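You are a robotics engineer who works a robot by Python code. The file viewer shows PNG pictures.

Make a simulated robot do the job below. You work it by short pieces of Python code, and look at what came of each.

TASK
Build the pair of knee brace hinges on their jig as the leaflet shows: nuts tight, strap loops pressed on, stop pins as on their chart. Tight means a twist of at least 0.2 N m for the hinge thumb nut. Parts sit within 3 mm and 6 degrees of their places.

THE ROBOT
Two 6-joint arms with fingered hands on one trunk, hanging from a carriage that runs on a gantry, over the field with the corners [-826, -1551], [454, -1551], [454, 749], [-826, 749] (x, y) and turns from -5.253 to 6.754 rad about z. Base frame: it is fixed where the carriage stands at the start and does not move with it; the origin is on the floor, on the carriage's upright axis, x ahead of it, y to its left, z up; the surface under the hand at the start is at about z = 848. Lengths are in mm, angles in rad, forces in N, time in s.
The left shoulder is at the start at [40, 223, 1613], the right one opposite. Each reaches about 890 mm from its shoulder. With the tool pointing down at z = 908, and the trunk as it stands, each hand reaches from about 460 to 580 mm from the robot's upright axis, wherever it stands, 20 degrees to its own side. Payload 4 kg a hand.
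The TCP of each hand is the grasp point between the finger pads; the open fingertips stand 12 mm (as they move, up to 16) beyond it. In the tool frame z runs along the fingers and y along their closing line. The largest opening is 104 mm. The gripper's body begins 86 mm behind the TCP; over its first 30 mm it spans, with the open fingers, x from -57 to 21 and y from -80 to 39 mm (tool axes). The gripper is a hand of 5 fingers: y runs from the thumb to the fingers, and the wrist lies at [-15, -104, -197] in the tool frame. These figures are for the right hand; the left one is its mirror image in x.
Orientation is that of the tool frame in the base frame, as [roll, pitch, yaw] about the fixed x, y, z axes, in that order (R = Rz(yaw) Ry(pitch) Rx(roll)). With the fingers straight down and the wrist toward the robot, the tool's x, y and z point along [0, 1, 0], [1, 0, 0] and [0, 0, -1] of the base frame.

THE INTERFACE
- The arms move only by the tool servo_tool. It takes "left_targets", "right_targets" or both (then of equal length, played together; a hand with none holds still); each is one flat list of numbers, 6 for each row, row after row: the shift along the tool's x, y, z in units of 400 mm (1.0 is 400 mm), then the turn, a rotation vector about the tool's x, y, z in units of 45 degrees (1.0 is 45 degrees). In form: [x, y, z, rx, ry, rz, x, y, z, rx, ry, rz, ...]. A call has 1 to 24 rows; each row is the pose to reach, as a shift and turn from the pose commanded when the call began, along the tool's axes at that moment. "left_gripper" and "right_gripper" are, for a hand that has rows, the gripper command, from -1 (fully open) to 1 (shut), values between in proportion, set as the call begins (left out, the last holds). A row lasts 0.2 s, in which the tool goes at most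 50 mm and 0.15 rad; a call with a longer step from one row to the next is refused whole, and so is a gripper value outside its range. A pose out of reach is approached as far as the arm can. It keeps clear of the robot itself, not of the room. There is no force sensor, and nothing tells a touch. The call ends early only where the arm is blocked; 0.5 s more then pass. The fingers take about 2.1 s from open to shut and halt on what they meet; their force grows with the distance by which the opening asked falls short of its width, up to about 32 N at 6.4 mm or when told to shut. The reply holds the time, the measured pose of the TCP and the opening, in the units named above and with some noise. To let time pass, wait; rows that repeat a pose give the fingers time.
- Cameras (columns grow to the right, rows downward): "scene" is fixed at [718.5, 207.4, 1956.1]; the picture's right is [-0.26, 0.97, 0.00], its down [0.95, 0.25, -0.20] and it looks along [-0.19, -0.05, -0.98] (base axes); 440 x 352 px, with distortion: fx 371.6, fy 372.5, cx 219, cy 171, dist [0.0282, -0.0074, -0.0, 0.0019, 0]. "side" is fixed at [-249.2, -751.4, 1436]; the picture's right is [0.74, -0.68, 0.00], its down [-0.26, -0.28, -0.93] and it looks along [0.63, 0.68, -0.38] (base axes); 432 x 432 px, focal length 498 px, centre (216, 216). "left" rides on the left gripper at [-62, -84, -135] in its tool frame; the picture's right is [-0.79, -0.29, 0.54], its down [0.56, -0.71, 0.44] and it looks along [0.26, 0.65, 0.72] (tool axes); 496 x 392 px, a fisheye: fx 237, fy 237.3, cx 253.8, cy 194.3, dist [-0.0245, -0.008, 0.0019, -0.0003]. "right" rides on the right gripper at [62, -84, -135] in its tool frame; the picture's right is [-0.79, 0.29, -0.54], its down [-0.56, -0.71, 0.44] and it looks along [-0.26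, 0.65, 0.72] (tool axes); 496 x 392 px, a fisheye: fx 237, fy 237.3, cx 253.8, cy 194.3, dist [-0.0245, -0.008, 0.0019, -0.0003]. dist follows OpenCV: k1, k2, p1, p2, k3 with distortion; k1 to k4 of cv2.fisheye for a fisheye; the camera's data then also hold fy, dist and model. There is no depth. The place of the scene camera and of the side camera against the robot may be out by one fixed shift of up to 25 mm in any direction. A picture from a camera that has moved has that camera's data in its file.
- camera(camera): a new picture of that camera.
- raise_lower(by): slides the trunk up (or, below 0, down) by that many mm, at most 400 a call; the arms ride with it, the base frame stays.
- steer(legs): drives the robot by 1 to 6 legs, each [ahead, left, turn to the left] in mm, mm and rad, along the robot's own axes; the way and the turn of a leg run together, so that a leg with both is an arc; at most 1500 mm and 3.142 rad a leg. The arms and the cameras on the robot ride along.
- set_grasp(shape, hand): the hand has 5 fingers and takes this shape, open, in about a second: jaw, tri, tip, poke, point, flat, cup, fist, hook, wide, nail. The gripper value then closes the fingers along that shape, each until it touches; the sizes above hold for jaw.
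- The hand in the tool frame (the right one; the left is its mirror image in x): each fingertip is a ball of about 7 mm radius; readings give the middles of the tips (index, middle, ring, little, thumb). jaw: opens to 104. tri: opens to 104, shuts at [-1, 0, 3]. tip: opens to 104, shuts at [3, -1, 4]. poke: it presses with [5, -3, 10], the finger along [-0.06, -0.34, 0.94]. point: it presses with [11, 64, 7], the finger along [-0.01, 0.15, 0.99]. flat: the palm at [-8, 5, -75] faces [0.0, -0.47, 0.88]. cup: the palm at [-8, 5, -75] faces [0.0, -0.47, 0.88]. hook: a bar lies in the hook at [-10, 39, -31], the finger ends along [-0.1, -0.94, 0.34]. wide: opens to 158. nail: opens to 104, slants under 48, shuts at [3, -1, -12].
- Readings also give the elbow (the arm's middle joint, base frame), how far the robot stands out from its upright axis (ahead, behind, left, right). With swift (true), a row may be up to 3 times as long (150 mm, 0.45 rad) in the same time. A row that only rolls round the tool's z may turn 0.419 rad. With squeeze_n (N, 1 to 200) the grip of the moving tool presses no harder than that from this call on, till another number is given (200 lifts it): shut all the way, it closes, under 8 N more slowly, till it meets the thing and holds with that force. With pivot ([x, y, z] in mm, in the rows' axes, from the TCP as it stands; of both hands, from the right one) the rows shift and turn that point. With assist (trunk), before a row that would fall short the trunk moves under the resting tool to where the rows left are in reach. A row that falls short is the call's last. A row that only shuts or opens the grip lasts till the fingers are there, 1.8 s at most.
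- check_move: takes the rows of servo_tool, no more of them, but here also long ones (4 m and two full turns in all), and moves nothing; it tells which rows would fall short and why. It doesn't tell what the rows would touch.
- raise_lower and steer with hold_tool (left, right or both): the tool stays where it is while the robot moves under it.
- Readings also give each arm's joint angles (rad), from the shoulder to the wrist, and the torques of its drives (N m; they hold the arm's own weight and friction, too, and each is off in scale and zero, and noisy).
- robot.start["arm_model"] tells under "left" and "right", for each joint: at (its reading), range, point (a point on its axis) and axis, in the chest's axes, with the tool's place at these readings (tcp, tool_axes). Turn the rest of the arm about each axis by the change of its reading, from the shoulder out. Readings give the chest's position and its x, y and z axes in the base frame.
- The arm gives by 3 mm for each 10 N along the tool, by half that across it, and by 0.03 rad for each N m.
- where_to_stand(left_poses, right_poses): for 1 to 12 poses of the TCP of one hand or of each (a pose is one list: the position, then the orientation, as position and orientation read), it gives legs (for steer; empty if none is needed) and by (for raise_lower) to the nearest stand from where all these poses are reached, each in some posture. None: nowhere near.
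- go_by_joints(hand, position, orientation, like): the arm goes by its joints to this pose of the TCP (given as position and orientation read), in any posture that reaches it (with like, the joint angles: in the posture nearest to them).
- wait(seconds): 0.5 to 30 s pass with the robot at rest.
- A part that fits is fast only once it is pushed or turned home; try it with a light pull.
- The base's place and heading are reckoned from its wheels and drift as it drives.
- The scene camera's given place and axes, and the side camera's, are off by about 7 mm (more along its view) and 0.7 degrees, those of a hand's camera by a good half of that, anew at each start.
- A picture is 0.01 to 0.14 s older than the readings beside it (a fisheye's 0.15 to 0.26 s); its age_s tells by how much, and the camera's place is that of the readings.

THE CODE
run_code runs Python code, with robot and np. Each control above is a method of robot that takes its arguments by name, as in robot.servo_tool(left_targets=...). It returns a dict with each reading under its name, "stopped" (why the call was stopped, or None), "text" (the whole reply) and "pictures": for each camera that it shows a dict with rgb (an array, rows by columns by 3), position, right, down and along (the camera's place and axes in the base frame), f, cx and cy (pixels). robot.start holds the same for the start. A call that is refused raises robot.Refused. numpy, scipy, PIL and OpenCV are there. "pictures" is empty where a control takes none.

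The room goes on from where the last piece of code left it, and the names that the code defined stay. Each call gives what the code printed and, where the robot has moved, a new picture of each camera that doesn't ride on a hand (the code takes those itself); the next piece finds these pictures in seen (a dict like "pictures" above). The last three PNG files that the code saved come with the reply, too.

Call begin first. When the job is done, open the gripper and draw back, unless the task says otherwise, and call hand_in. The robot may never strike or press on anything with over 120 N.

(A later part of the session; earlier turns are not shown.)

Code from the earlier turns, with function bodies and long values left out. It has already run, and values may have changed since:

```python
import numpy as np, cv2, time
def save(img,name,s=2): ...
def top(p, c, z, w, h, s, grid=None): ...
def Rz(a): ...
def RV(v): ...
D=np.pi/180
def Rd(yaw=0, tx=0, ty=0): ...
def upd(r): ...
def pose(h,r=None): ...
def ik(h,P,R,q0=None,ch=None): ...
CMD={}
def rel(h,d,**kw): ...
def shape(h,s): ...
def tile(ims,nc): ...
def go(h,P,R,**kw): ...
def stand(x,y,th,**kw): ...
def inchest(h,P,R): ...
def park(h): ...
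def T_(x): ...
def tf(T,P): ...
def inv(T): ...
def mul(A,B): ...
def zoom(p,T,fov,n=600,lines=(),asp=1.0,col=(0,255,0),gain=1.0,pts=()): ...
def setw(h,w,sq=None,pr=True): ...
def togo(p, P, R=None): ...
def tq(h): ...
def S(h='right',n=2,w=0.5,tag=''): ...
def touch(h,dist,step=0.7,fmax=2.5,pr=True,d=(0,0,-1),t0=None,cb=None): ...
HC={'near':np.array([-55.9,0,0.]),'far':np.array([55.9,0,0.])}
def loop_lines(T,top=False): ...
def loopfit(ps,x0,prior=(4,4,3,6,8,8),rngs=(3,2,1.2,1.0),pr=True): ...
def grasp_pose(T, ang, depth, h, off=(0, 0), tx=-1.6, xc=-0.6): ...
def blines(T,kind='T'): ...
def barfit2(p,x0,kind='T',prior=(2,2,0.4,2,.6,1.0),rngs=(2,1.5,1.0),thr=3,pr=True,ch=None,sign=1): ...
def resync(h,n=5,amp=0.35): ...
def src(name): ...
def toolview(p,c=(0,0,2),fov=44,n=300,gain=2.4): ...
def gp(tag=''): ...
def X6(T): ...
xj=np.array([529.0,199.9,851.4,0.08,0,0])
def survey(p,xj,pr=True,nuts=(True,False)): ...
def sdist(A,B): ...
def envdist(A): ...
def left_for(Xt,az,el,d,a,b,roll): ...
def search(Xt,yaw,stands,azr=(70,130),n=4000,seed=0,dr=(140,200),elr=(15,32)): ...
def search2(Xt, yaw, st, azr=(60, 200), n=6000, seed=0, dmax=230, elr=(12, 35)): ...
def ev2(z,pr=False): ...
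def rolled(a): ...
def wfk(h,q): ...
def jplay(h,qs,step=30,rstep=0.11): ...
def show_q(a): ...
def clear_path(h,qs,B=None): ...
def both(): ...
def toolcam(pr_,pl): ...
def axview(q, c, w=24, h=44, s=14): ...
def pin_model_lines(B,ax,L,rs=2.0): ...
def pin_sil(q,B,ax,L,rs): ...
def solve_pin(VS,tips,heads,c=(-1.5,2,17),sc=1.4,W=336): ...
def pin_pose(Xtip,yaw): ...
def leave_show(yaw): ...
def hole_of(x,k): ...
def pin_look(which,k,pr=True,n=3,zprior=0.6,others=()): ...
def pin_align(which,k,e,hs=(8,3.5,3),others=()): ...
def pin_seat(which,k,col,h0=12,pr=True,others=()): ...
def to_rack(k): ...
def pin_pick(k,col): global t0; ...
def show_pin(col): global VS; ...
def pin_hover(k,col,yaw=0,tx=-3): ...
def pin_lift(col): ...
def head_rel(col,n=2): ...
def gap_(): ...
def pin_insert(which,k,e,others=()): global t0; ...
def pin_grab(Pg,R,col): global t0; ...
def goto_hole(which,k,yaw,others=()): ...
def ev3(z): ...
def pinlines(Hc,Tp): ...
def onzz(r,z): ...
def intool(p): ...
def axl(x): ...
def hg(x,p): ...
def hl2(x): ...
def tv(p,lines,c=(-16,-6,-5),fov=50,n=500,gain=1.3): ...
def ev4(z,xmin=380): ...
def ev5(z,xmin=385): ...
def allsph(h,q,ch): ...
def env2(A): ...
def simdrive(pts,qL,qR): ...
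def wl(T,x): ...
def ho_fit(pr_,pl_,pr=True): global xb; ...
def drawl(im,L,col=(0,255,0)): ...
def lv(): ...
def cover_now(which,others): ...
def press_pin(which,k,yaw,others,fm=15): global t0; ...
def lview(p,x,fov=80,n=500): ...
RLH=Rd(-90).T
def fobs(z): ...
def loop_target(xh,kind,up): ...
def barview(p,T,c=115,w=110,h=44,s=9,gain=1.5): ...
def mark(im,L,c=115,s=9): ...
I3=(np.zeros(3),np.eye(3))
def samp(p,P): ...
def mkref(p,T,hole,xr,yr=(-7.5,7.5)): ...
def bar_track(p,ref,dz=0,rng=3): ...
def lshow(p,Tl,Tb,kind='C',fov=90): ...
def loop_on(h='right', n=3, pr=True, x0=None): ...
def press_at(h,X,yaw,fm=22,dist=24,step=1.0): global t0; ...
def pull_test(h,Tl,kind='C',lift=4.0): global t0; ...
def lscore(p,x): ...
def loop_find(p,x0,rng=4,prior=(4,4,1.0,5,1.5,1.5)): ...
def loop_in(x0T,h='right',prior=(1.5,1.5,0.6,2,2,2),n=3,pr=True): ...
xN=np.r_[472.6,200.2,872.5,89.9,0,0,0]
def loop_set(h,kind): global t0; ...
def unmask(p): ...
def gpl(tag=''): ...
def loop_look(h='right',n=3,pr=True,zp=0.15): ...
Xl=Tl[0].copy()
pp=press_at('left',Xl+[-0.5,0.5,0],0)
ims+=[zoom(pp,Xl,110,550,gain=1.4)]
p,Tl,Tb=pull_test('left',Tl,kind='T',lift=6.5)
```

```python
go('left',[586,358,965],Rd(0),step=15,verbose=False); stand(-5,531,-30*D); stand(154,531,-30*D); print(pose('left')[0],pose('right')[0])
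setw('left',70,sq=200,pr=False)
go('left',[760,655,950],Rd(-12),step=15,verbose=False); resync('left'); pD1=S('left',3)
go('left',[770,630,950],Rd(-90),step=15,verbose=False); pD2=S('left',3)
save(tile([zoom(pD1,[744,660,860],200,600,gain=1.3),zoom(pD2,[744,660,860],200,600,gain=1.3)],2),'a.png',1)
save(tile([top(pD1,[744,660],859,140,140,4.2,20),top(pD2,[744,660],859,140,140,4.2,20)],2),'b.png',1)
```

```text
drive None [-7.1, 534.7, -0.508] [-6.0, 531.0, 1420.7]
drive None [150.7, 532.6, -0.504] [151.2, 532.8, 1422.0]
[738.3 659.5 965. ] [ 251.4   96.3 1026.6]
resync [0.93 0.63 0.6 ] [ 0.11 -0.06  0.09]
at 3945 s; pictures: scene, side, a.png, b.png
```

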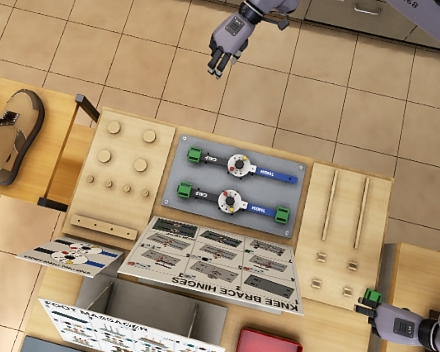

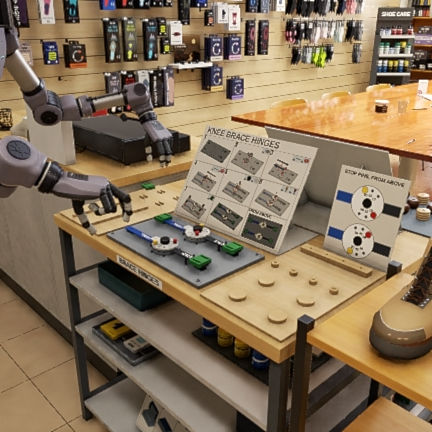

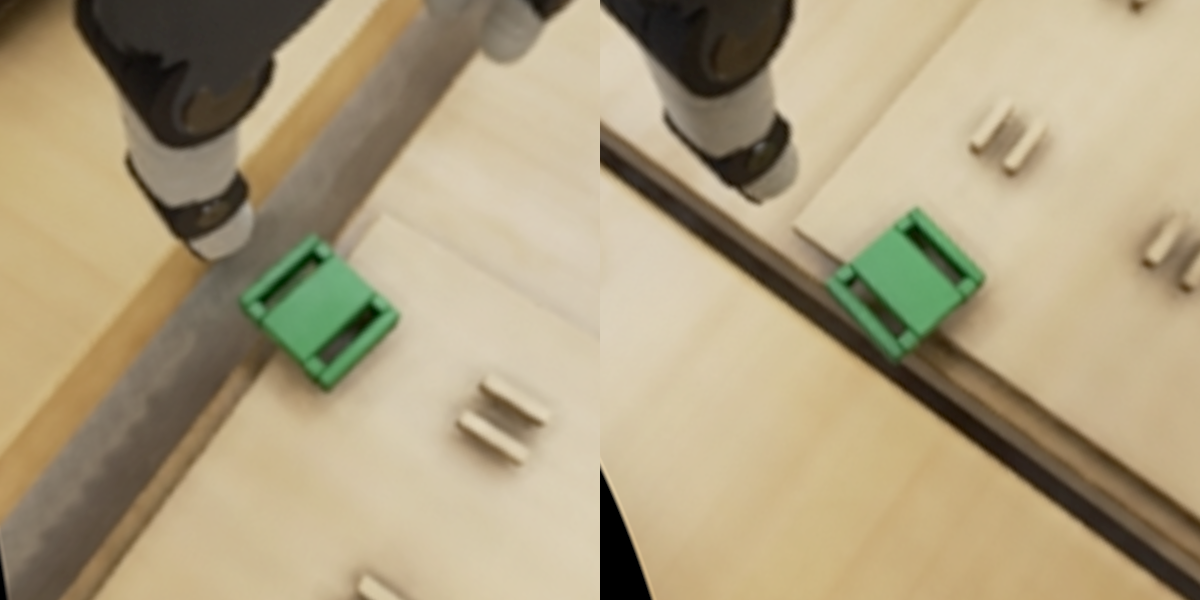

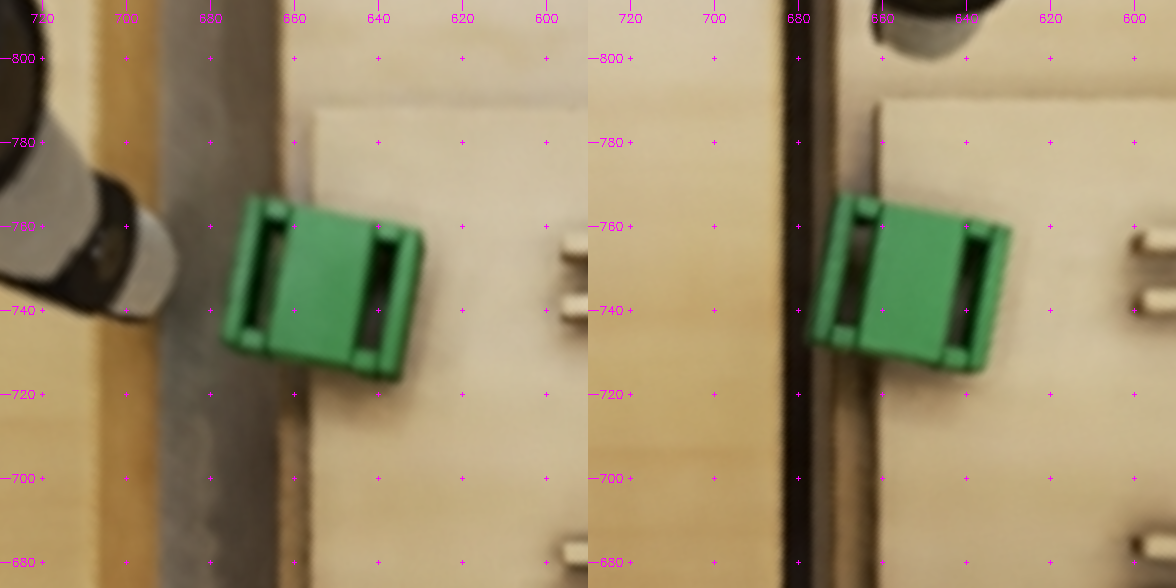

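```python
xD=loop_find(pD2,[746,653.5,859.3,-12,0,0],rng=2)
go('left',[745,650,985],Rd(0),step=20,verbose=False); stand(-20,531,-30*D); park('left'); stand(-20,531,25*D)
qWR,e,m=ik('right',*inchest('right',[500,-335,-440],Rd(-37)),np.array([-0.09,0.3,0,1.96,-0.1,-1.28,0.64])); print(qWR,e,m)
go('right',*inchest('right',[500,-335,-440],Rd(-37)),verbose=False); print(pose('right')[0])
stand(-20,738,25*D); stand(150,738,25*D); print(pose('right')[0],pose('left')[0])
setw('right',56,sq=200,pr=False); go('right',[746,653.5,905],Rd(-12),step=15,verbose=False); resync('right'); pD3=S('right',3)
xD=loop_find(pD3,np.r_[xD[:2],859.3,xD[3],0,0],rng=3)
save(tile([zoom(pD3,[744,660,860],200,600,gain=1.3),zoom(pD3,xD[:3],90,600,lines=loop_lines(T_(xD),True),gain=1.3)],2),'a.png',1)
```

```text
loop [747.09 652.39 857.39 -11.33  -2.78  -0.84] (np.float64(0.28153494700281395), 97)
drive None [-21.0, 528.8, -0.505] [-20.8, 529.8, 1421.9]
left at [ 399.4  670.8 1026.7] dev [-1.75 -3.11 -0.04] rotdev(deg) [-0.12 -0.25 -0.11] w 68.6 t 3952.5
drive None [-15.1, 530.8, 0.446] [-18.6, 531.2, 1421.3]
[ 0.13  0.01  0.    1.78 -0.37 -1.38  0.62] 2.475035505589494e-13 0.15943954035990085
[574.1 444.8 982.3]
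drive None [-20.0, 743.9, 0.445] [-20.6, 739.8, 1420.6]
drive None [145.6, 733.4, 0.441] [147.6, 736.1, 1421.2]
[743.8 649.7 982.2] [ 277.5 1161.8 1026.7]
resync [-1.42 -0.07 -0.8 ] [-0.05  0.06  0.09]
loop [746.65 654.41 858.5  -11.33  -1.23   0.41] (np.float64(0.4350159586909557), 74)
at 3967 s; pictures: scene, side, a.png
```

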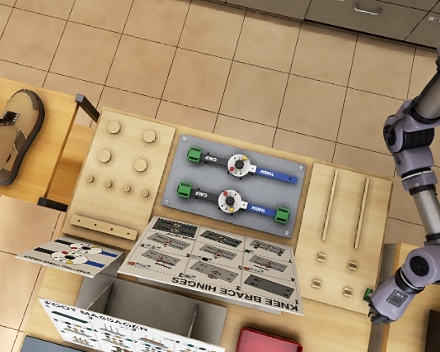

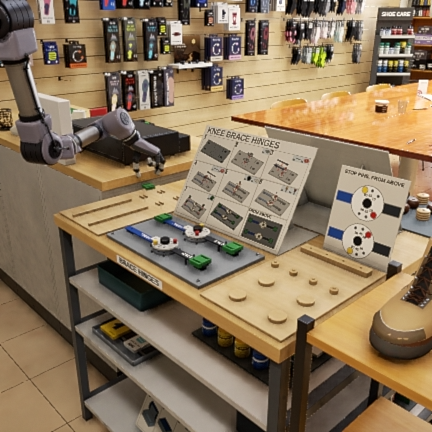

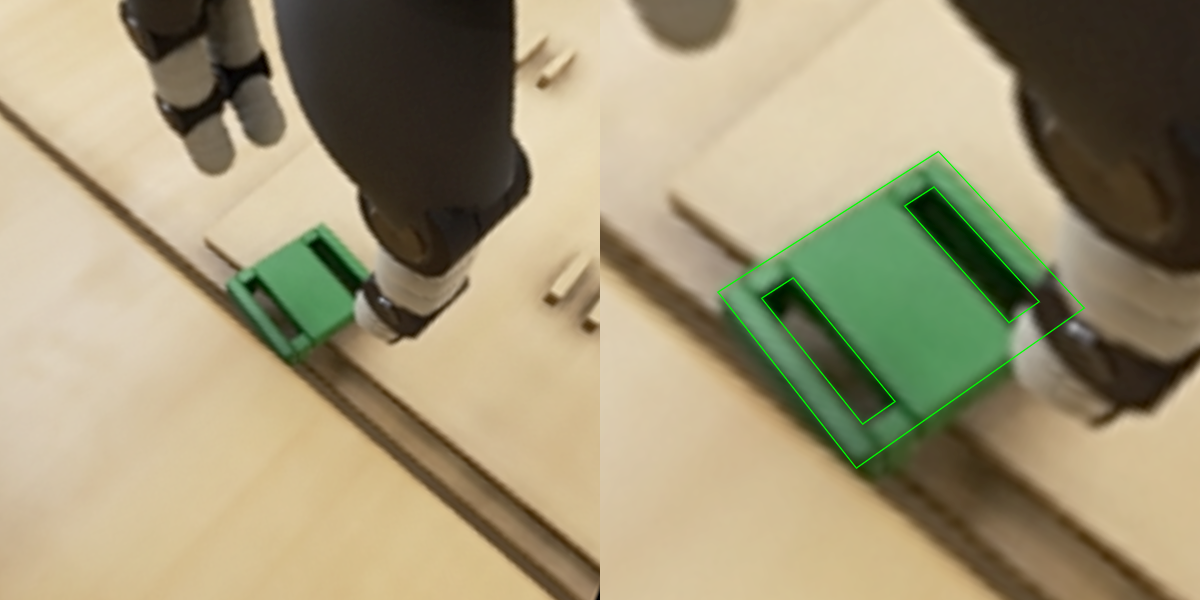

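```python
setw('right',48,pr=True)
xd0=np.r_[xD[:2],859.0,-11.3,0,0]; Pg,Rg=grasp_pose(T_(xd0),0,3.0,'right',xc=-0.3); print(Pg,Rg[:,1])
go('right',*togo(pD3,Pg+[0,0,15],Rg),step=8,verbose=False); p=S('right',3); x=loop_find(p,xd0,rng=1.5,prior=(2,2,0.3,2,1.5,1)); c=tf(inv(p['T']),x[:3]); print(c); ims=lview(p,x,100,500)
assert np.hypot(*c[:2])<4
rel('right',CMD['right'][1]@[c[0]+0.3,c[1],0]+[0,0,-7],step=3,verbose=False); hit=touch('right',c[2]-7+0.5,0.6,2.2); t0=tq('right')
p=S('right',3); x,ob=loopfit([unmask(p)],x,prior=(2,2,0.3,2,1.5,1)); Th=mul(inv(p['T']),T_(x)); print(Th[0]); ims+=lview(p,x,100,500)
save(tile(ims,2),'a.png',1)
```

```text
right w 48.3 idx [ 7.5 30.8  3.5] mid [-10.2  30.6   4.1] thumb [  0.2 -31.4   3.2]
[746.61 654.73 859.4 ] [ 0.98 -0.2   0.03]
loop [745.95 654.51 859.01 -11.54  -0.93   0.02] (np.float64(0.5001812072401587), 59)
[-0.89  0.38 16.64]
touch 867.2:0.5 866.6:0.7 866.0:-1.0 865.4:-0.7 864.8:-0.7 864.2:1.3 863.6:-1.3 863.0:-0.3 862.4:-0.2 861.8:-0.0 861.2:0.2 860.6:0.4 860.0:-0.4 859.4:0.4 858.8:5.4 F [-2.77 -0.12  5.43] read [746.6 653.3 861.1] HIT
edge [745.42 653.76 859.13 -10.84  -0.53  -0.48] n 47 med 0.32 inl 0.66 sd [0.23 0.17 0.28 0.47 0.65 0.75]
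[ 0.5  -0.74  1.35]
at 3978 s; pictures: scene, side, a.png
```

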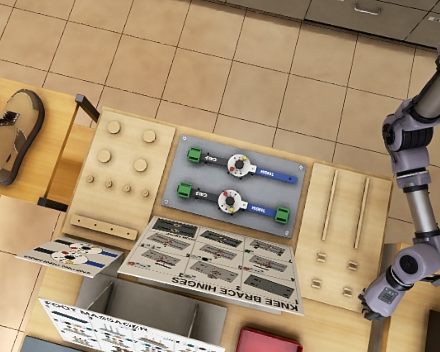

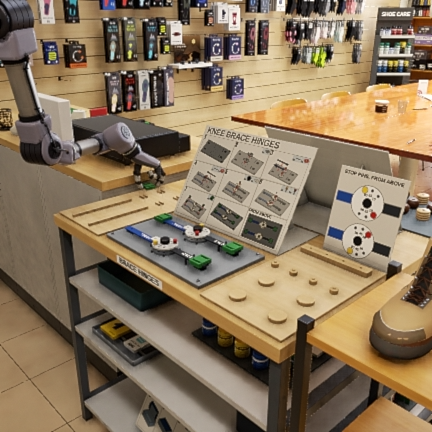

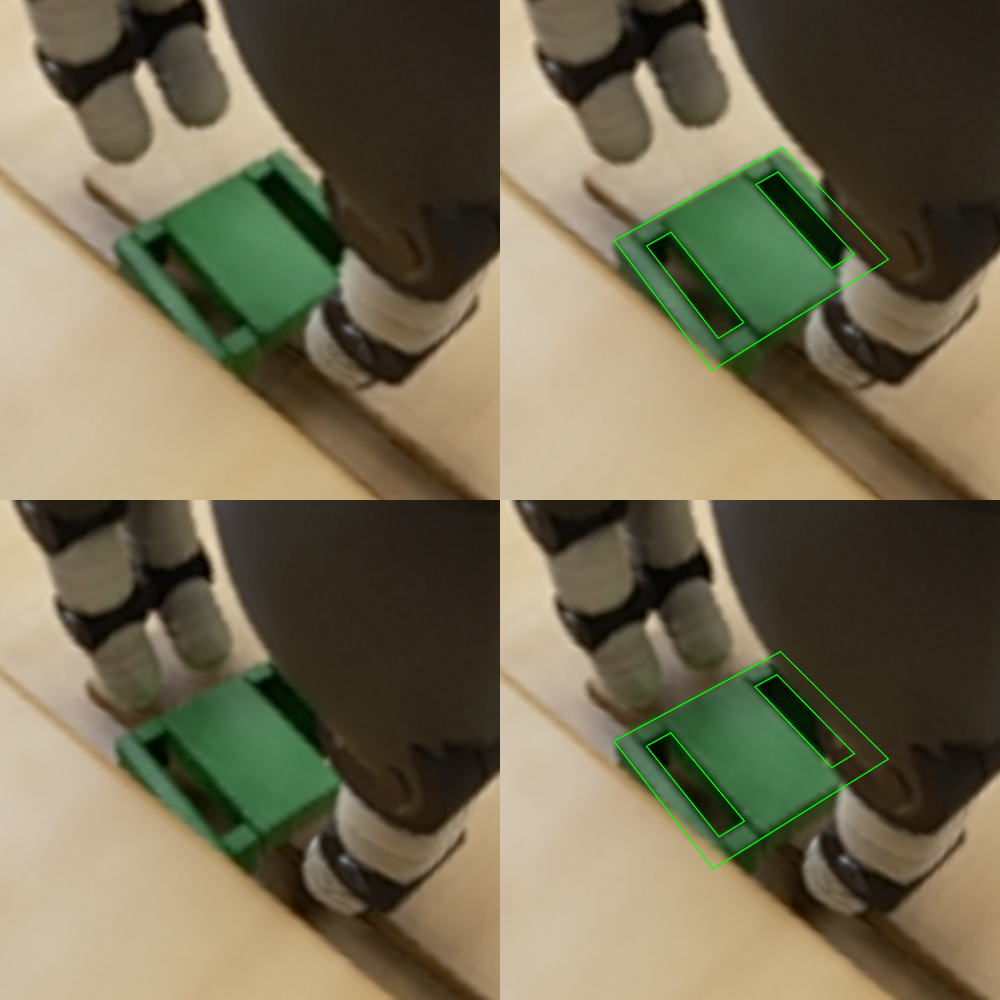

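```python
rel('right',[0,0,0.6],verbose=False)
for w in (39,30): setw('right',w,sq=7,pr=False); gp()
p=S('right',2); ims=[toolview(p,(0,0,5),90,500,1.4)]
rel('right',[0,-2,4],step=2,verbose=False); rel('right',[0,-28,0],step=6,verbose=False); gp(); p=S('right',3); ims+=[toolview(p,(0,0,5),90,500,1.4)]
x,ob=loopfit([unmask(p)],X6(mul(p['T'],Th)),prior=(2,2,0.2,2,1.5,1.5)); ThD=mul(inv(p['T']),T_(x)); print(ThD[0])
save(tile(ims,2),'a.png',1)
```

```text
gap 56.6 w 40.5 [7.9, 27.0, 3.7, -10.2, 27.4, 3.4, 0.7, -29.4, 2.5] F [ 4.7 -0.2 -3.9]
 gap 46.3 w 31.5 [7.4, 21.7, 3.8, -10.0, 21.7, 3.6, -0.3, -24.6, 3.2] F [ 2.3  0.7 -3.3]
 gap 46.3 w 31.7 [7.4, 21.7, 3.8, -10.0, 21.7, 3.6, -0.3, -24.6, 3.2] F [ 2.7  1.  -4.7]
edge [747.81 623.95 862.28 -12.1   -0.68   0.42] n 62 med 0.29 inl 0.74 sd [0.2  0.11 0.19 0.36 0.49 0.85]
[0.32 0.29 1.45]
at 3985 s; pictures: scene, side, a.png
```

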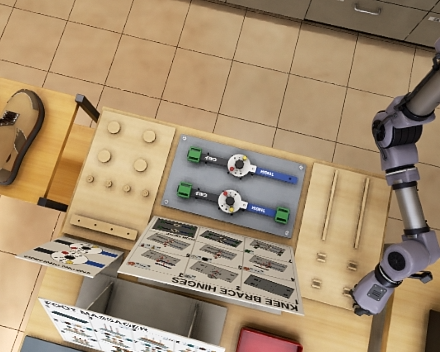

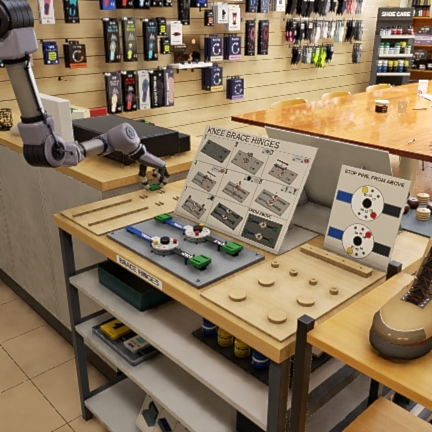

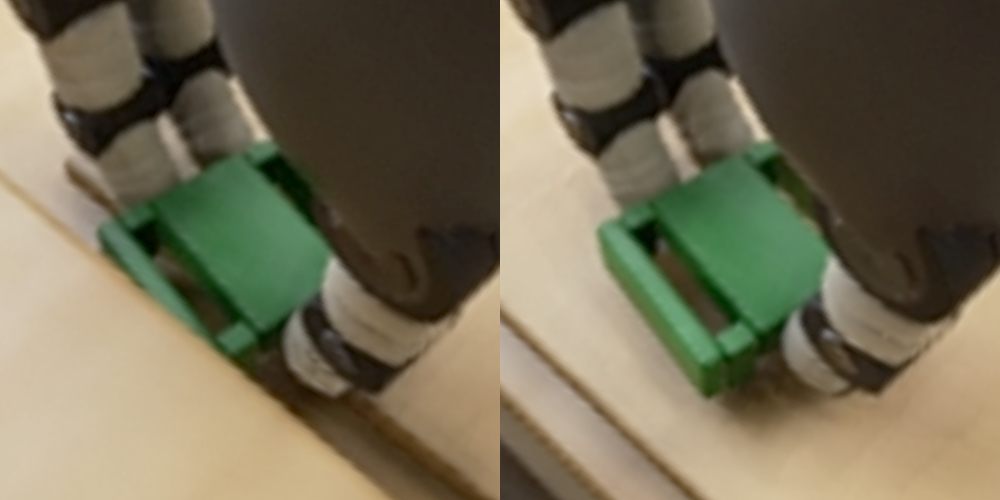

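```python
rel('right',[0,0,30],step=6,verbose=False); go('right',[730,600,900],CMD['right'][1],step=10,verbose=False); stand(75,675,30*D); print(pose('right')[0])
Tw=mul((np.array([654,543,859.3]),Rz(88*D)),inv(ThD)); print(Tw)
go('right',Tw[0]+[0,0,35],Rd(38),step=12,verbose=False); go('right',Tw[0]+[0,0,30],Tw[1],step=12,verbose=False); resync('right'); p=S('right',2); gp()
x,ob=loopfit([unmask(p)],X6(mul(p['T'],ThD)),prior=(2,2,0.2,2,1.5,1.5))
go('right',Tw[0]+[0,0,4],Tw[1],step=6,verbose=False); hit=touch('right',6,0.6,2.0)
if hit: rel('right',[0,0,0.6],verbose=False)
setw('right',48,sq=200,pr=False); rel('right',[0,0,35],step=6,verbose=False); p=S('right',3); xD=loop_find(p,[654,543,859.3,88,0,0],rng=2)
save(tile(lview(p,xD,140,550),2),'a.png',1)
```

```text
drive None [71.8, 672.3, 0.524] [74.9, 674.8, 1421.6]
[665.3 584.4 899.1]
(array([654.33, 542.66, 860.73]), array([[-1.  ,  0.02, -0.01],
       [ 0.02,  1.  ,  0.03],
       [ 0.02,  0.03, -1.  ]]))
resync [-0.31  0.93  0.51] [0.12 0.34 0.05]
 gap 46.5 w 32.2 [7.4, 21.7, 3.8, -9.7, 21.6, 3.2, -0.4, -24.9, 2.6] F [  2.9   5.2 -13.9]
edge [654.91 543.78 889.7   88.01  -1.23  -1.27] n 61 med 0.21 inl 0.77 sd [0.09 0.19 0.19 0.35 0.82 0.53]
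touch 864.1:-1.5 863.5:-1.5 862.9:-2.7 862.3:-1.0 861.7:-1.3 861.1:-0.0 860.5:1.6 859.9:0.3 859.3:5.5 F [-1.22 -1.57  5.47] read [656.7 541.5 860.8] HIT
loop [657.15 542.21 857.54  86.67  -1.71  -2.  ] (np.float64(0.5101748831399363), 66)
at 4005 s; pictures: scene, side, a.png
```

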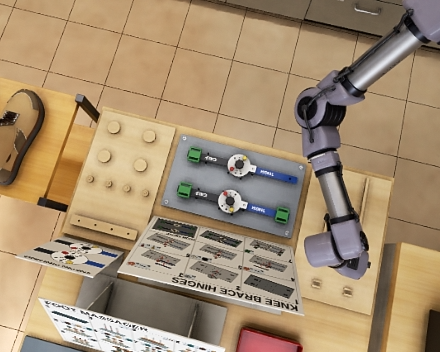

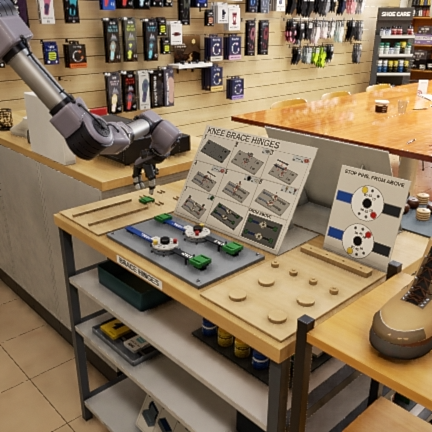

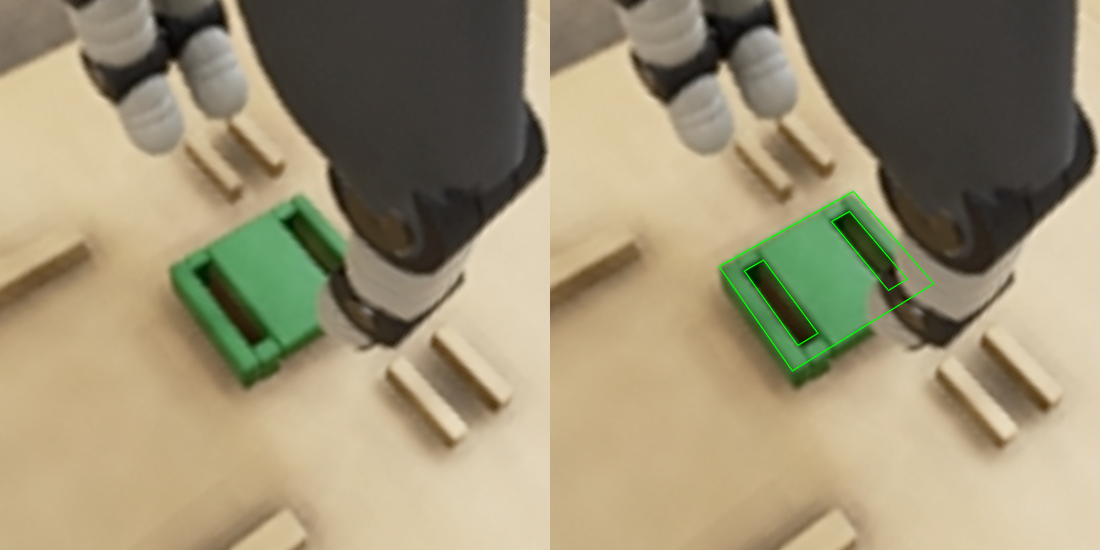

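```python
go('right',[640,545,975],Rd(45),step=20,verbose=False); go('right',[620,548,985],Rd(0),step=20,verbose=False); stand(-20,560,30*D); park('right')
stand(-20,421,-30*D); go('left',*inchest('left',[450,400,-440],Rd(30)),verbose=False); stand(66,421,-30*D)
setw('left',54,sq=200,pr=False); go('left',[656,542,900],Rd(-3),step=15,verbose=False); resync('left'); p=S('left',3)
xD=loop_find(p,[656,542.5,859.2,87,0,0],rng=3,prior=(4,4,0.4,4,1,1))
xc0=np.r_[xD[:2],859.2,xD[3],0,0]; Pg,Rg=grasp_pose(T_(xc0),-90,3.0,'left',xc=0); print(Pg,Rg[:,1])
go('left',*togo(p,Pg+[0,0,12],Rg),step=8,verbose=False); p=S('left',3); x=loop_find(p,xc0,rng=1.5,prior=(2,2,0.3,2,1,1)); c=tf(inv(p['T']),x[:3]); print(c)
save(tile(lview(p,x,100,550),2),'a.png',1); xD2=x
```

```text
drive None [-17.7, 560.7, 0.519] [-18.5, 562.7, 1422.3]
right at [ 407.3  425.1 1028.9] dev [ 1.34 -0.78  1.66] rotdev(deg) [-0.01  0.02  0.28] w 49.4 t 4013.9
drive None [-17.3, 420.4, -0.511] [-19.1, 421.2, 1421.1]
drive None [69.2, 418.2, -0.51] [68.1, 418.5, 1421.7]
resync [0.77 0.77 0.34] [ 0.07  0.15 -0.02]
loop [656.89 541.29 859.13  87.77   0.06  -0.69] (np.float64(0.35637614032966436), 82)
[656.8  541.29 859.6 ] [ 1.   -0.04  0.03]
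loop [656.51 540.15 859.08  88.08   0.14   0.08] (np.float64(0.446904643434548), 78)
[ 0.36  0.28 11.17]
at 4029 s; pictures: scene, side, a.png
```

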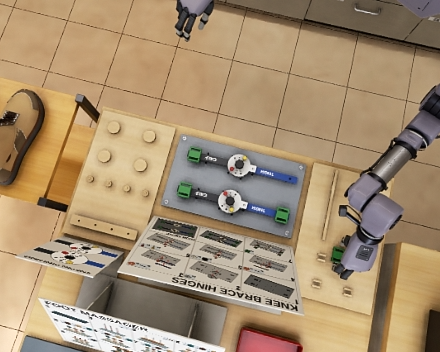

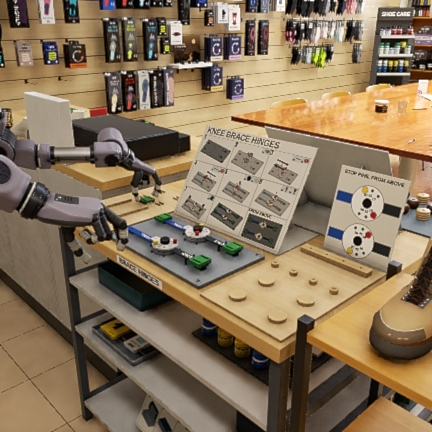

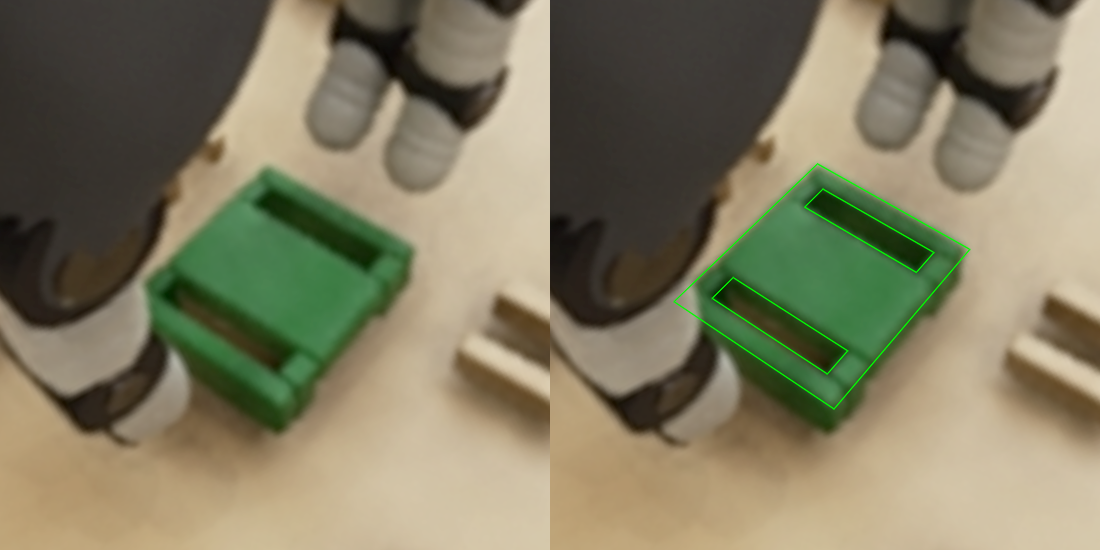

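```python
rel('left',CMD['left'][1]@[c[0],c[1],0]+[0,0,-5],step=2,verbose=False); hit=touch('left',9,0.6,2.2)
p=S('left',3); x,ob=loopfit([unmask(p)],xD2,prior=(2,2,0.3,2,1,1)); Th=mul(inv(p['T']),T_(x)); print(Th[0])
if hit: rel('left',[0,0,0.5],verbose=False)
for w in (45,37): setw('left',w,sq=7,pr=False); gpl()
Th0=(np.array([Th[0][0],0.,Th[0][2]]),RV(np.array([1.6,0,0])*D)@RLH); p,x,Th=loop_in(Th0,'left',prior=(1.5,1.5,0.15,1.5,1,1))
rel('left',[0,0,25],step=4,verbose=False); gpl(); p,x,Th=loop_in(Th,'left',prior=(1.5,1.5,0.15,1.5,1,1))
upd(robot.wait(seconds=2)); p,x,Th2=loop_in(Th,'left',prior=(1.5,1.5,0.15,1.5,1,1))
save(tile(lview(p,x),2),'a.png',1)
```

```text
touch 865.2:0.5 864.6:0.6 864.0:-0.5 863.4:-0.3 862.8:0.2 862.2:0.6 861.6:-0.6 861.0:-0.8 860.4:4.1 F [-2.01  0.31  4.08] read [657.  539.7 860.8] HIT
edge [657.15 541.26 858.89  88.34  -0.14  -0.29] n 78 med 0.35 inl 0.65 sd [0.18 0.16 0.27 0.35 0.63 0.42]
[ 1.11 -0.02  2.39]
 gap 63.6 w 46.5 [-8.7, 29.5, 3.8, 10.3, 29.5, 3.2, -0.4, -34.1, 2.4]
 gap 53.8 w 38.7 [-7.9, 26.2, 4.1, 9.2, 24.7, 4.0, 0.4, -28.3, 2.6]
loop in tool [0.84 0.74 2.44] rot [ 1.29 -0.72 -1.95] n 71 world [657.14 539.62 858.33  89.74  -1.12  -0.18]
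 gap 53.2 w 38.7 [-7.9, 26.2, 4.1, 9.2, 24.7, 4.0, 0.9, -27.8, 3.0]
loop in tool [0.72 0.73 2.48] rot [ 1.53 -0.76 -2.02] n 72 world [657.49 540.55 882.28  89.92  -1.08   0.07]
loop in tool [0.52 0.66 2.51] rot [ 1.5  -0.78 -2.83] n 68 world [657.44 540.24 882.31  90.73  -1.14   0.03]
at 4043 s; pictures: scene, side, a.png
```

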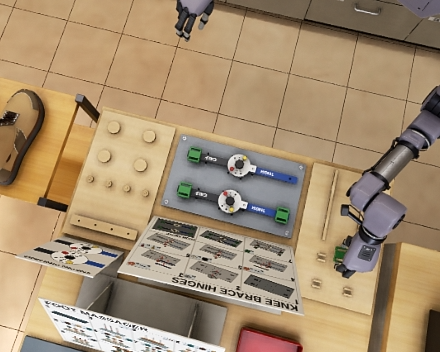

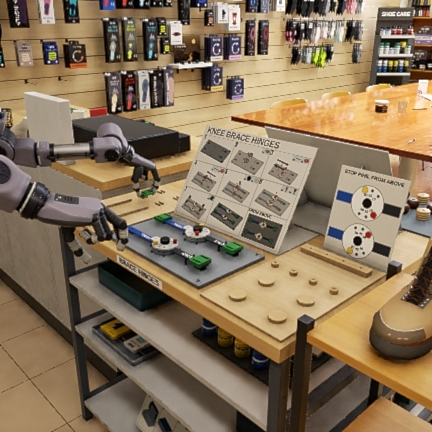

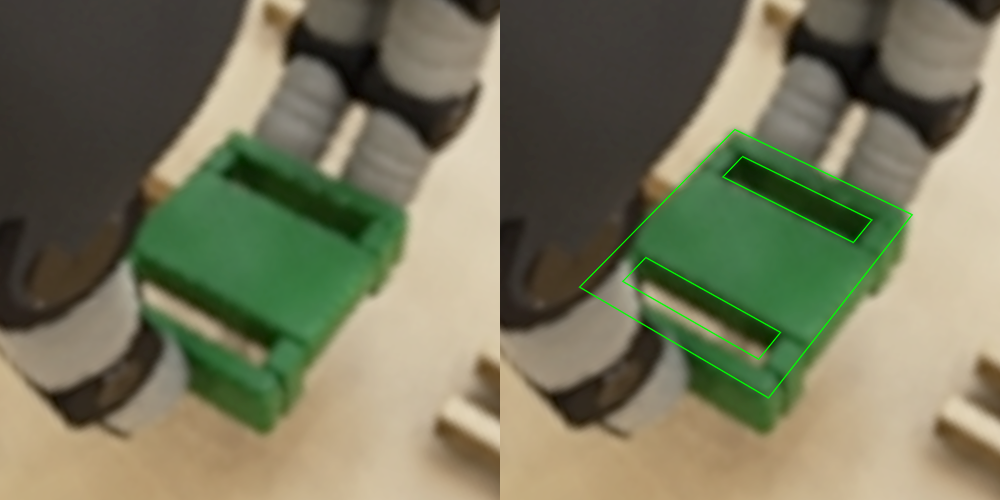

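```python
ThL=(np.array([0.7,0.7,2.3]),RV(np.array([1.5,-0.7,-2.2])*D)@RLH)
rel('left',[0,0,30],step=10,verbose=False); stand(-117,421,-30*D); stand(-117,279,-30*D)
Tb,Xh=loop_target(xN,'T',0); print(Xh,pose('left')[0])
Tt=(Xh+[0,0,12.5+26],Rz(90*D)); Tw=mul(Tt,inv(ThL))
go('left',Tw[0]+[0,42,0],Tw[1],step=12,verbose=False); resync('left'); pR=S('left',4); gpl()
xb_,ob=barfit2(pR,X6(Tb),'T',prior=(3,3,0.4,2,.6,1.0),rngs=(4,2,1.5,1.0)); TbR=T_(xb_)
save(tile([barview(pR,TbR,c=125,w=130,s=8),mark(barview(pR,TbR,c=125,w=130,s=8),blines(I3,'T'),c=125,s=8)],1),'a.png',1)
```

```text
drive None [-119.0, 415.5, -0.51] [-116.4, 417.3, 1420.9]
drive None [-114.6, 277.2, -0.507] [-116.4, 281.0, 1421.2]
[472.88 358.2  862.8 ] [474.3 402.3 916. ]
resync [-0.41 -0.8  -0.25] [-0.16 -0.2   0.02]
 gap 53.4 w 38.6 [-7.9, 26.2, 4.1, 10.0, 24.4, 3.8, -0.1, -28.1, 3.4]
part [473.12 198.41 862.69  89.55  -0.38   1.17] edges 85 inl 0.75 holes [] hres 0.00 sd [0.23 0.2  0.39 0.17 0.31 0.7 ]
at 4052 s; pictures: scene, side, a.png
```

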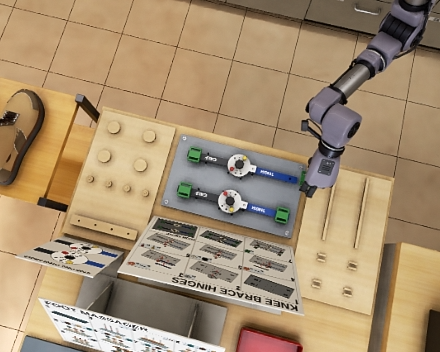

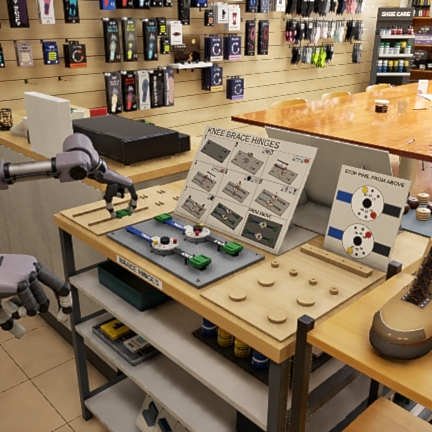

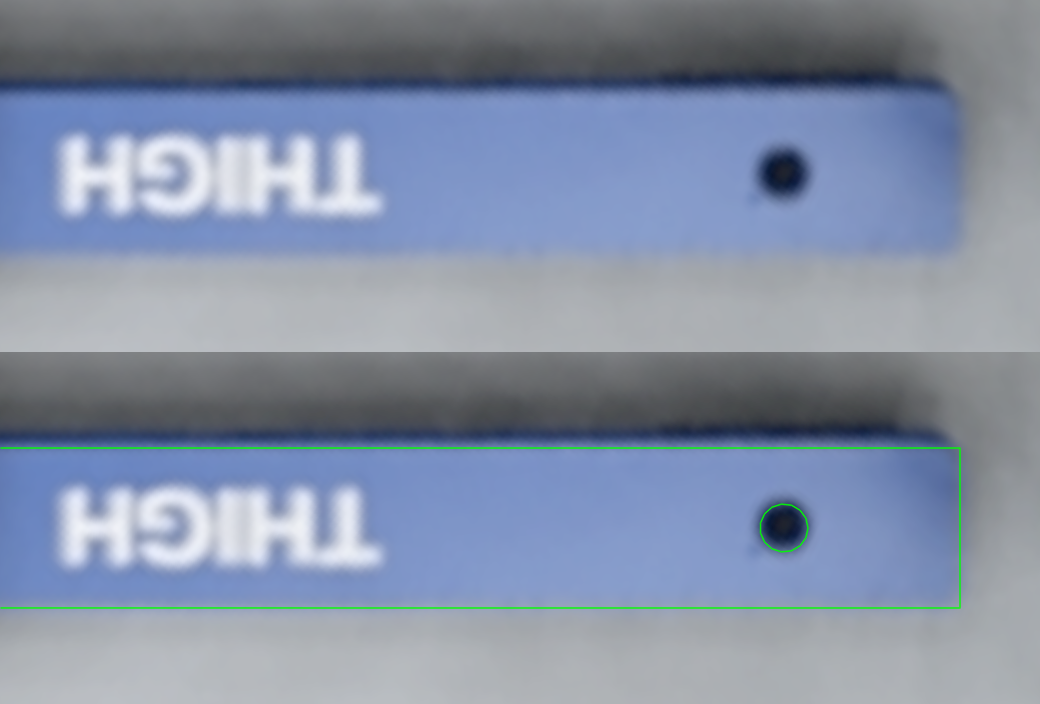

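```python
REF=mkref(pR,TbR,[157.8,0.8,0],(64,114))
rel('left',[1.2,-44,-12],step=12,verbose=False); p,Tl,Tb,ew=loop_set('left','T'); gpl()
```

```text
peg-hole(world) [-1.27 -2.12 15.17] yaw 0.4 tilt [ 0.54 -0.47] | in tool [0.39 0.46 2.28] [ 1.2  -0.05 -2.16] n 68 | text 0.99 [ 1.32 -0.43 -0.  ]
peg-hole(world) [0.53 0.15 5.01] yaw 0.2 tilt [ 0.77 -0.77] | in tool [0.46 0.42 2.27] [ 0.94  0.23 -2.48] n 68 | text 0.99 [ 0.95 -0.82 -0.03]
peg-hole(world) [0.98 0.17 3.  ] yaw 0.2 tilt [ 0.59 -0.47] | in tool [0.61 0.43 2.28] [ 1.19  0.01 -2.39] n 69 | text 0.99 [ 1.81 -0.21  0.01]
peg-hole(world) [ 0.17 -0.14  1.66] yaw 0.3 tilt [ 0.78 -0.36] | in tool [0.56 0.51 2.28] [ 1.3   0.21 -2.54] n 69 | text 0.99 [ 1.67 -0.42  0.01]
touch 877.7:0.2 877.2:0.6 876.7:-0.3 876.2:-0.2 875.7:-0.5 875.2:0.3 874.7:-0.5 874.2:-0.1 873.7:1.2 873.2:0.8 872.7:1.4 872.2:1.4 871.7:1.2 871.2:1.4 F [-0.22  0.01  1.44] read [473.6 356.  871.2] 
peg-hole(world) [ 0.15 -0.35 -4.38] yaw 0.4 tilt [0.17 0.09] | in tool [ 0.42 -0.23  2.31] [ 1.75 -0.43 -2.61] n 67 | text 0.97 [ 1.12  0.13 -0.01]
 gap 50.5 w 34.8 [-7.8, 23.8, 3.7, 9.5, 23.2, 3.0, -0.2, -27.0, 2.6]
at 4064 s; pictures: scene, side, a.png
```

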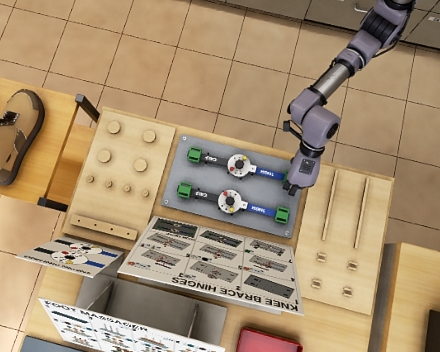

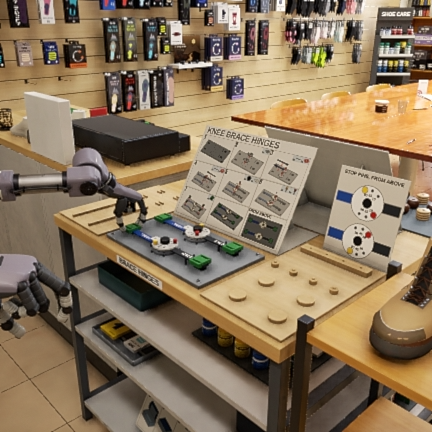

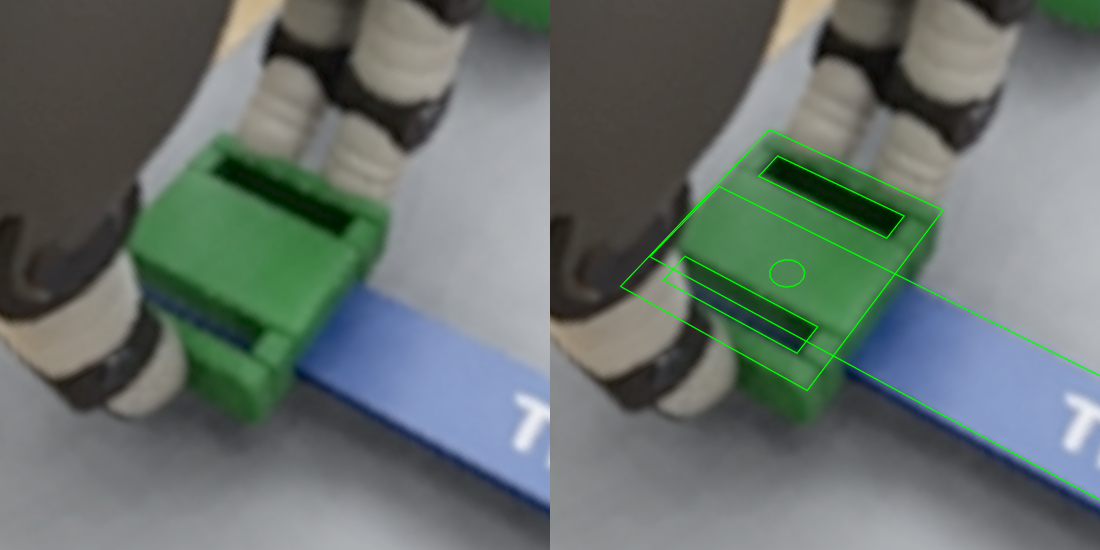

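```python
setw('left',58,sq=200,pr=False); rel('left',[0,0,14],step=4,verbose=False); p,Tl,Tb=loop_on('left')
assert abs(tf(inv(Tb),Tl[0])[2]-7.8)<2
rel('left',[0,0,22],step=8,verbose=False); shape('left','point'); Xl=Tl[0].copy(); Xl[2]=871.1; print(Xl)
pp=press_at('left',Xl+[-1.0,0.5,0],0)
ThL=(np.array([0.3,-0.5,-0.9]),RV(np.array([1.6,0,0])*D)@RLH)
p,Tl,Tb=pull_test('left',Tl,kind='T',lift=6.5)
```

```text
loop on bar [-0.31 -0.22  7.87] rot [-2.03 -1.41  0.34] n 85 text 0.99 [ 1.93 -0.1  -0.01]
left point 0.0 [[-12.0, 64.3, -1.3], [9.7, -8.3, -51.9], [26.2, -11.0, -57.1], [41.7, -12.5, -61.1], [-20.7, 32.1, -27.2]]
[474.04 357.88 871.1 ]
resync [ 0.23 -0.4   1.42] [-0.06  0.44 -0.1 ]
touch 881.1:0.8 880.1:0.6 879.1:-0.0 878.1:0.8 877.1:3.7 876.1:6.1 875.1:6.4 874.1:9.0 873.1:13.3 872.1:15.1 871.1:17.2 870.1:16.8 869.1:19.1 868.1:18.2 867.1:21.4 866.1:23.3 F [-4.77  1.07 23.26] read [411.1 369.  873.7] HIT
[-11.8  64.6  -1.4] tip-X [ 2.74 -1.02 -1.7 ]
left tri 94.2 [[-10.3, 57.7, 3.5], [9.7, 52.1, 3.7], [25.2, -8.0, -56.0], [41.7, -10.0, -62.1], [-1.2, -55.8, 3.2]]
resync [ 0.27  0.47 -0.22] [ 0.29 -0.23  0.13]
loop on bar [-0.26  0.11  9.1 ] rot [-1.76 -0.25 -0.26] n 87 text 0.98 [1.19 0.05 0.01]
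hand z 870.0 loop px [248.25 247.09] text px [337.   198.51] 0.96 F [ 0.98 -0.   -1.23]
hand z 873.5 loop px [248.2  247.44] text px [337.39 199.56] 0.95 F [ 0.06 -0.29 -1.46]
hand z 877.1 loop px [248.32 247.4 ] text px [337.59 200.09] 0.91 F [-0.04 -0.08 -1.03]
loop on bar [ 0.07 -0.6   8.31] rot [-2.25 -0.85 -0.03] n 85 text 0.99 [ 0.57 -0.2  -0.07]
at 4107 s; pictures: scene, side, a.png
```

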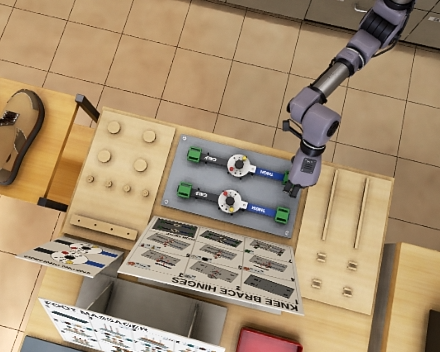

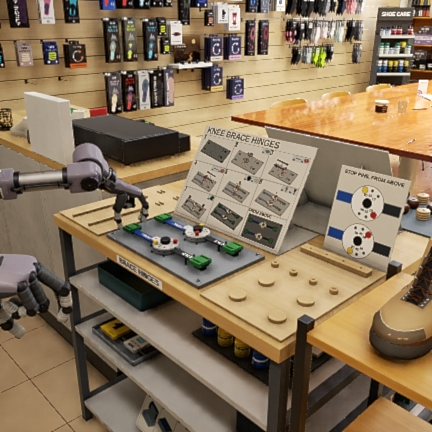

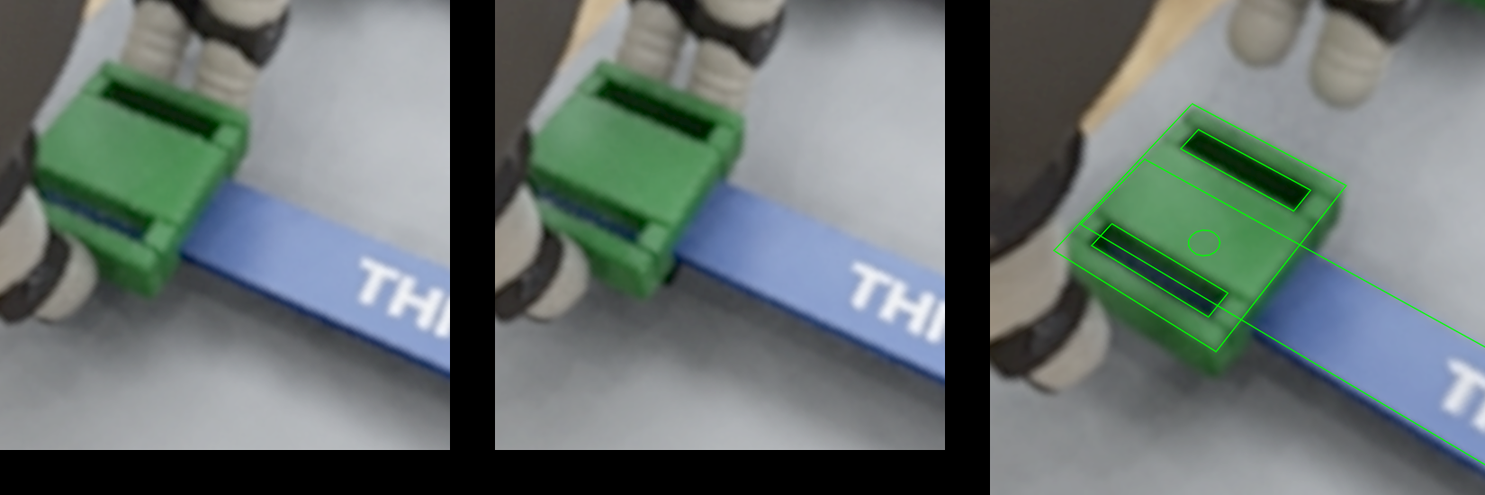

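```python
setw('left',90,sq=200,pr=False); go('left',[474,358,950],Rd(0),step=15,verbose=False); stand(-60,130,-30*D); print(pose('left')[0])
go('left',[590,265,935],Rd(0),step=15,verbose=False); pS1=S('left',4)
go('left',[600,200,990],Rd(-20,-8),step=15,verbose=False); pS2=S('left',4)
for p in (pS1,pS2): out,xj2=survey(p,xj,nuts=(True,True))
save(top(pS1,[529,200],868,300,220,4),'a.png',1); save(top(pS2,[529,200],868,420,240,3),'b.png',1); src('jigfit'); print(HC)
```

```text
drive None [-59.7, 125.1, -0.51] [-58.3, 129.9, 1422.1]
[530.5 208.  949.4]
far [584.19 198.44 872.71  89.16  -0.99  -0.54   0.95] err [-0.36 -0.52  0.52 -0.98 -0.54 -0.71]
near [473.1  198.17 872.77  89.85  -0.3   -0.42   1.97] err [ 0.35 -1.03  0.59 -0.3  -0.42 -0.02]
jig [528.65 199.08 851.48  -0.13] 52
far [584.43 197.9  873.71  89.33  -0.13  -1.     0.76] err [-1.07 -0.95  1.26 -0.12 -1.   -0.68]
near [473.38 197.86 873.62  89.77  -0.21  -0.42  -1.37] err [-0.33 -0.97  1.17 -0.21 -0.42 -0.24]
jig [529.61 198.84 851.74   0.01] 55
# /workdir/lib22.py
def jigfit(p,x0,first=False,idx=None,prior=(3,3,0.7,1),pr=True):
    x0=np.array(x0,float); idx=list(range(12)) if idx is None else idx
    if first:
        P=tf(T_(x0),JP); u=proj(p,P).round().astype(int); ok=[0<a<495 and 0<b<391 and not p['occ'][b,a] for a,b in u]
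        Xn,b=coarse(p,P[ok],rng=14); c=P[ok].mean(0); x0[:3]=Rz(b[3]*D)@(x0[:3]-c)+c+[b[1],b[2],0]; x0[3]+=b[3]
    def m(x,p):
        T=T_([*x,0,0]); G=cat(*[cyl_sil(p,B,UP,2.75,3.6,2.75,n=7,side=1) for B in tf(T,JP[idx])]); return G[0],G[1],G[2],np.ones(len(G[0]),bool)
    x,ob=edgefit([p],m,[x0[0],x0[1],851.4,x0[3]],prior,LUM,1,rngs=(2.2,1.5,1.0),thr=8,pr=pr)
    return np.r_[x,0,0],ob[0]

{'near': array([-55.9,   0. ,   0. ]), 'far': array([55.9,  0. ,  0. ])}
at 4117 s; pictures: scene, side, a.png, b.png
```

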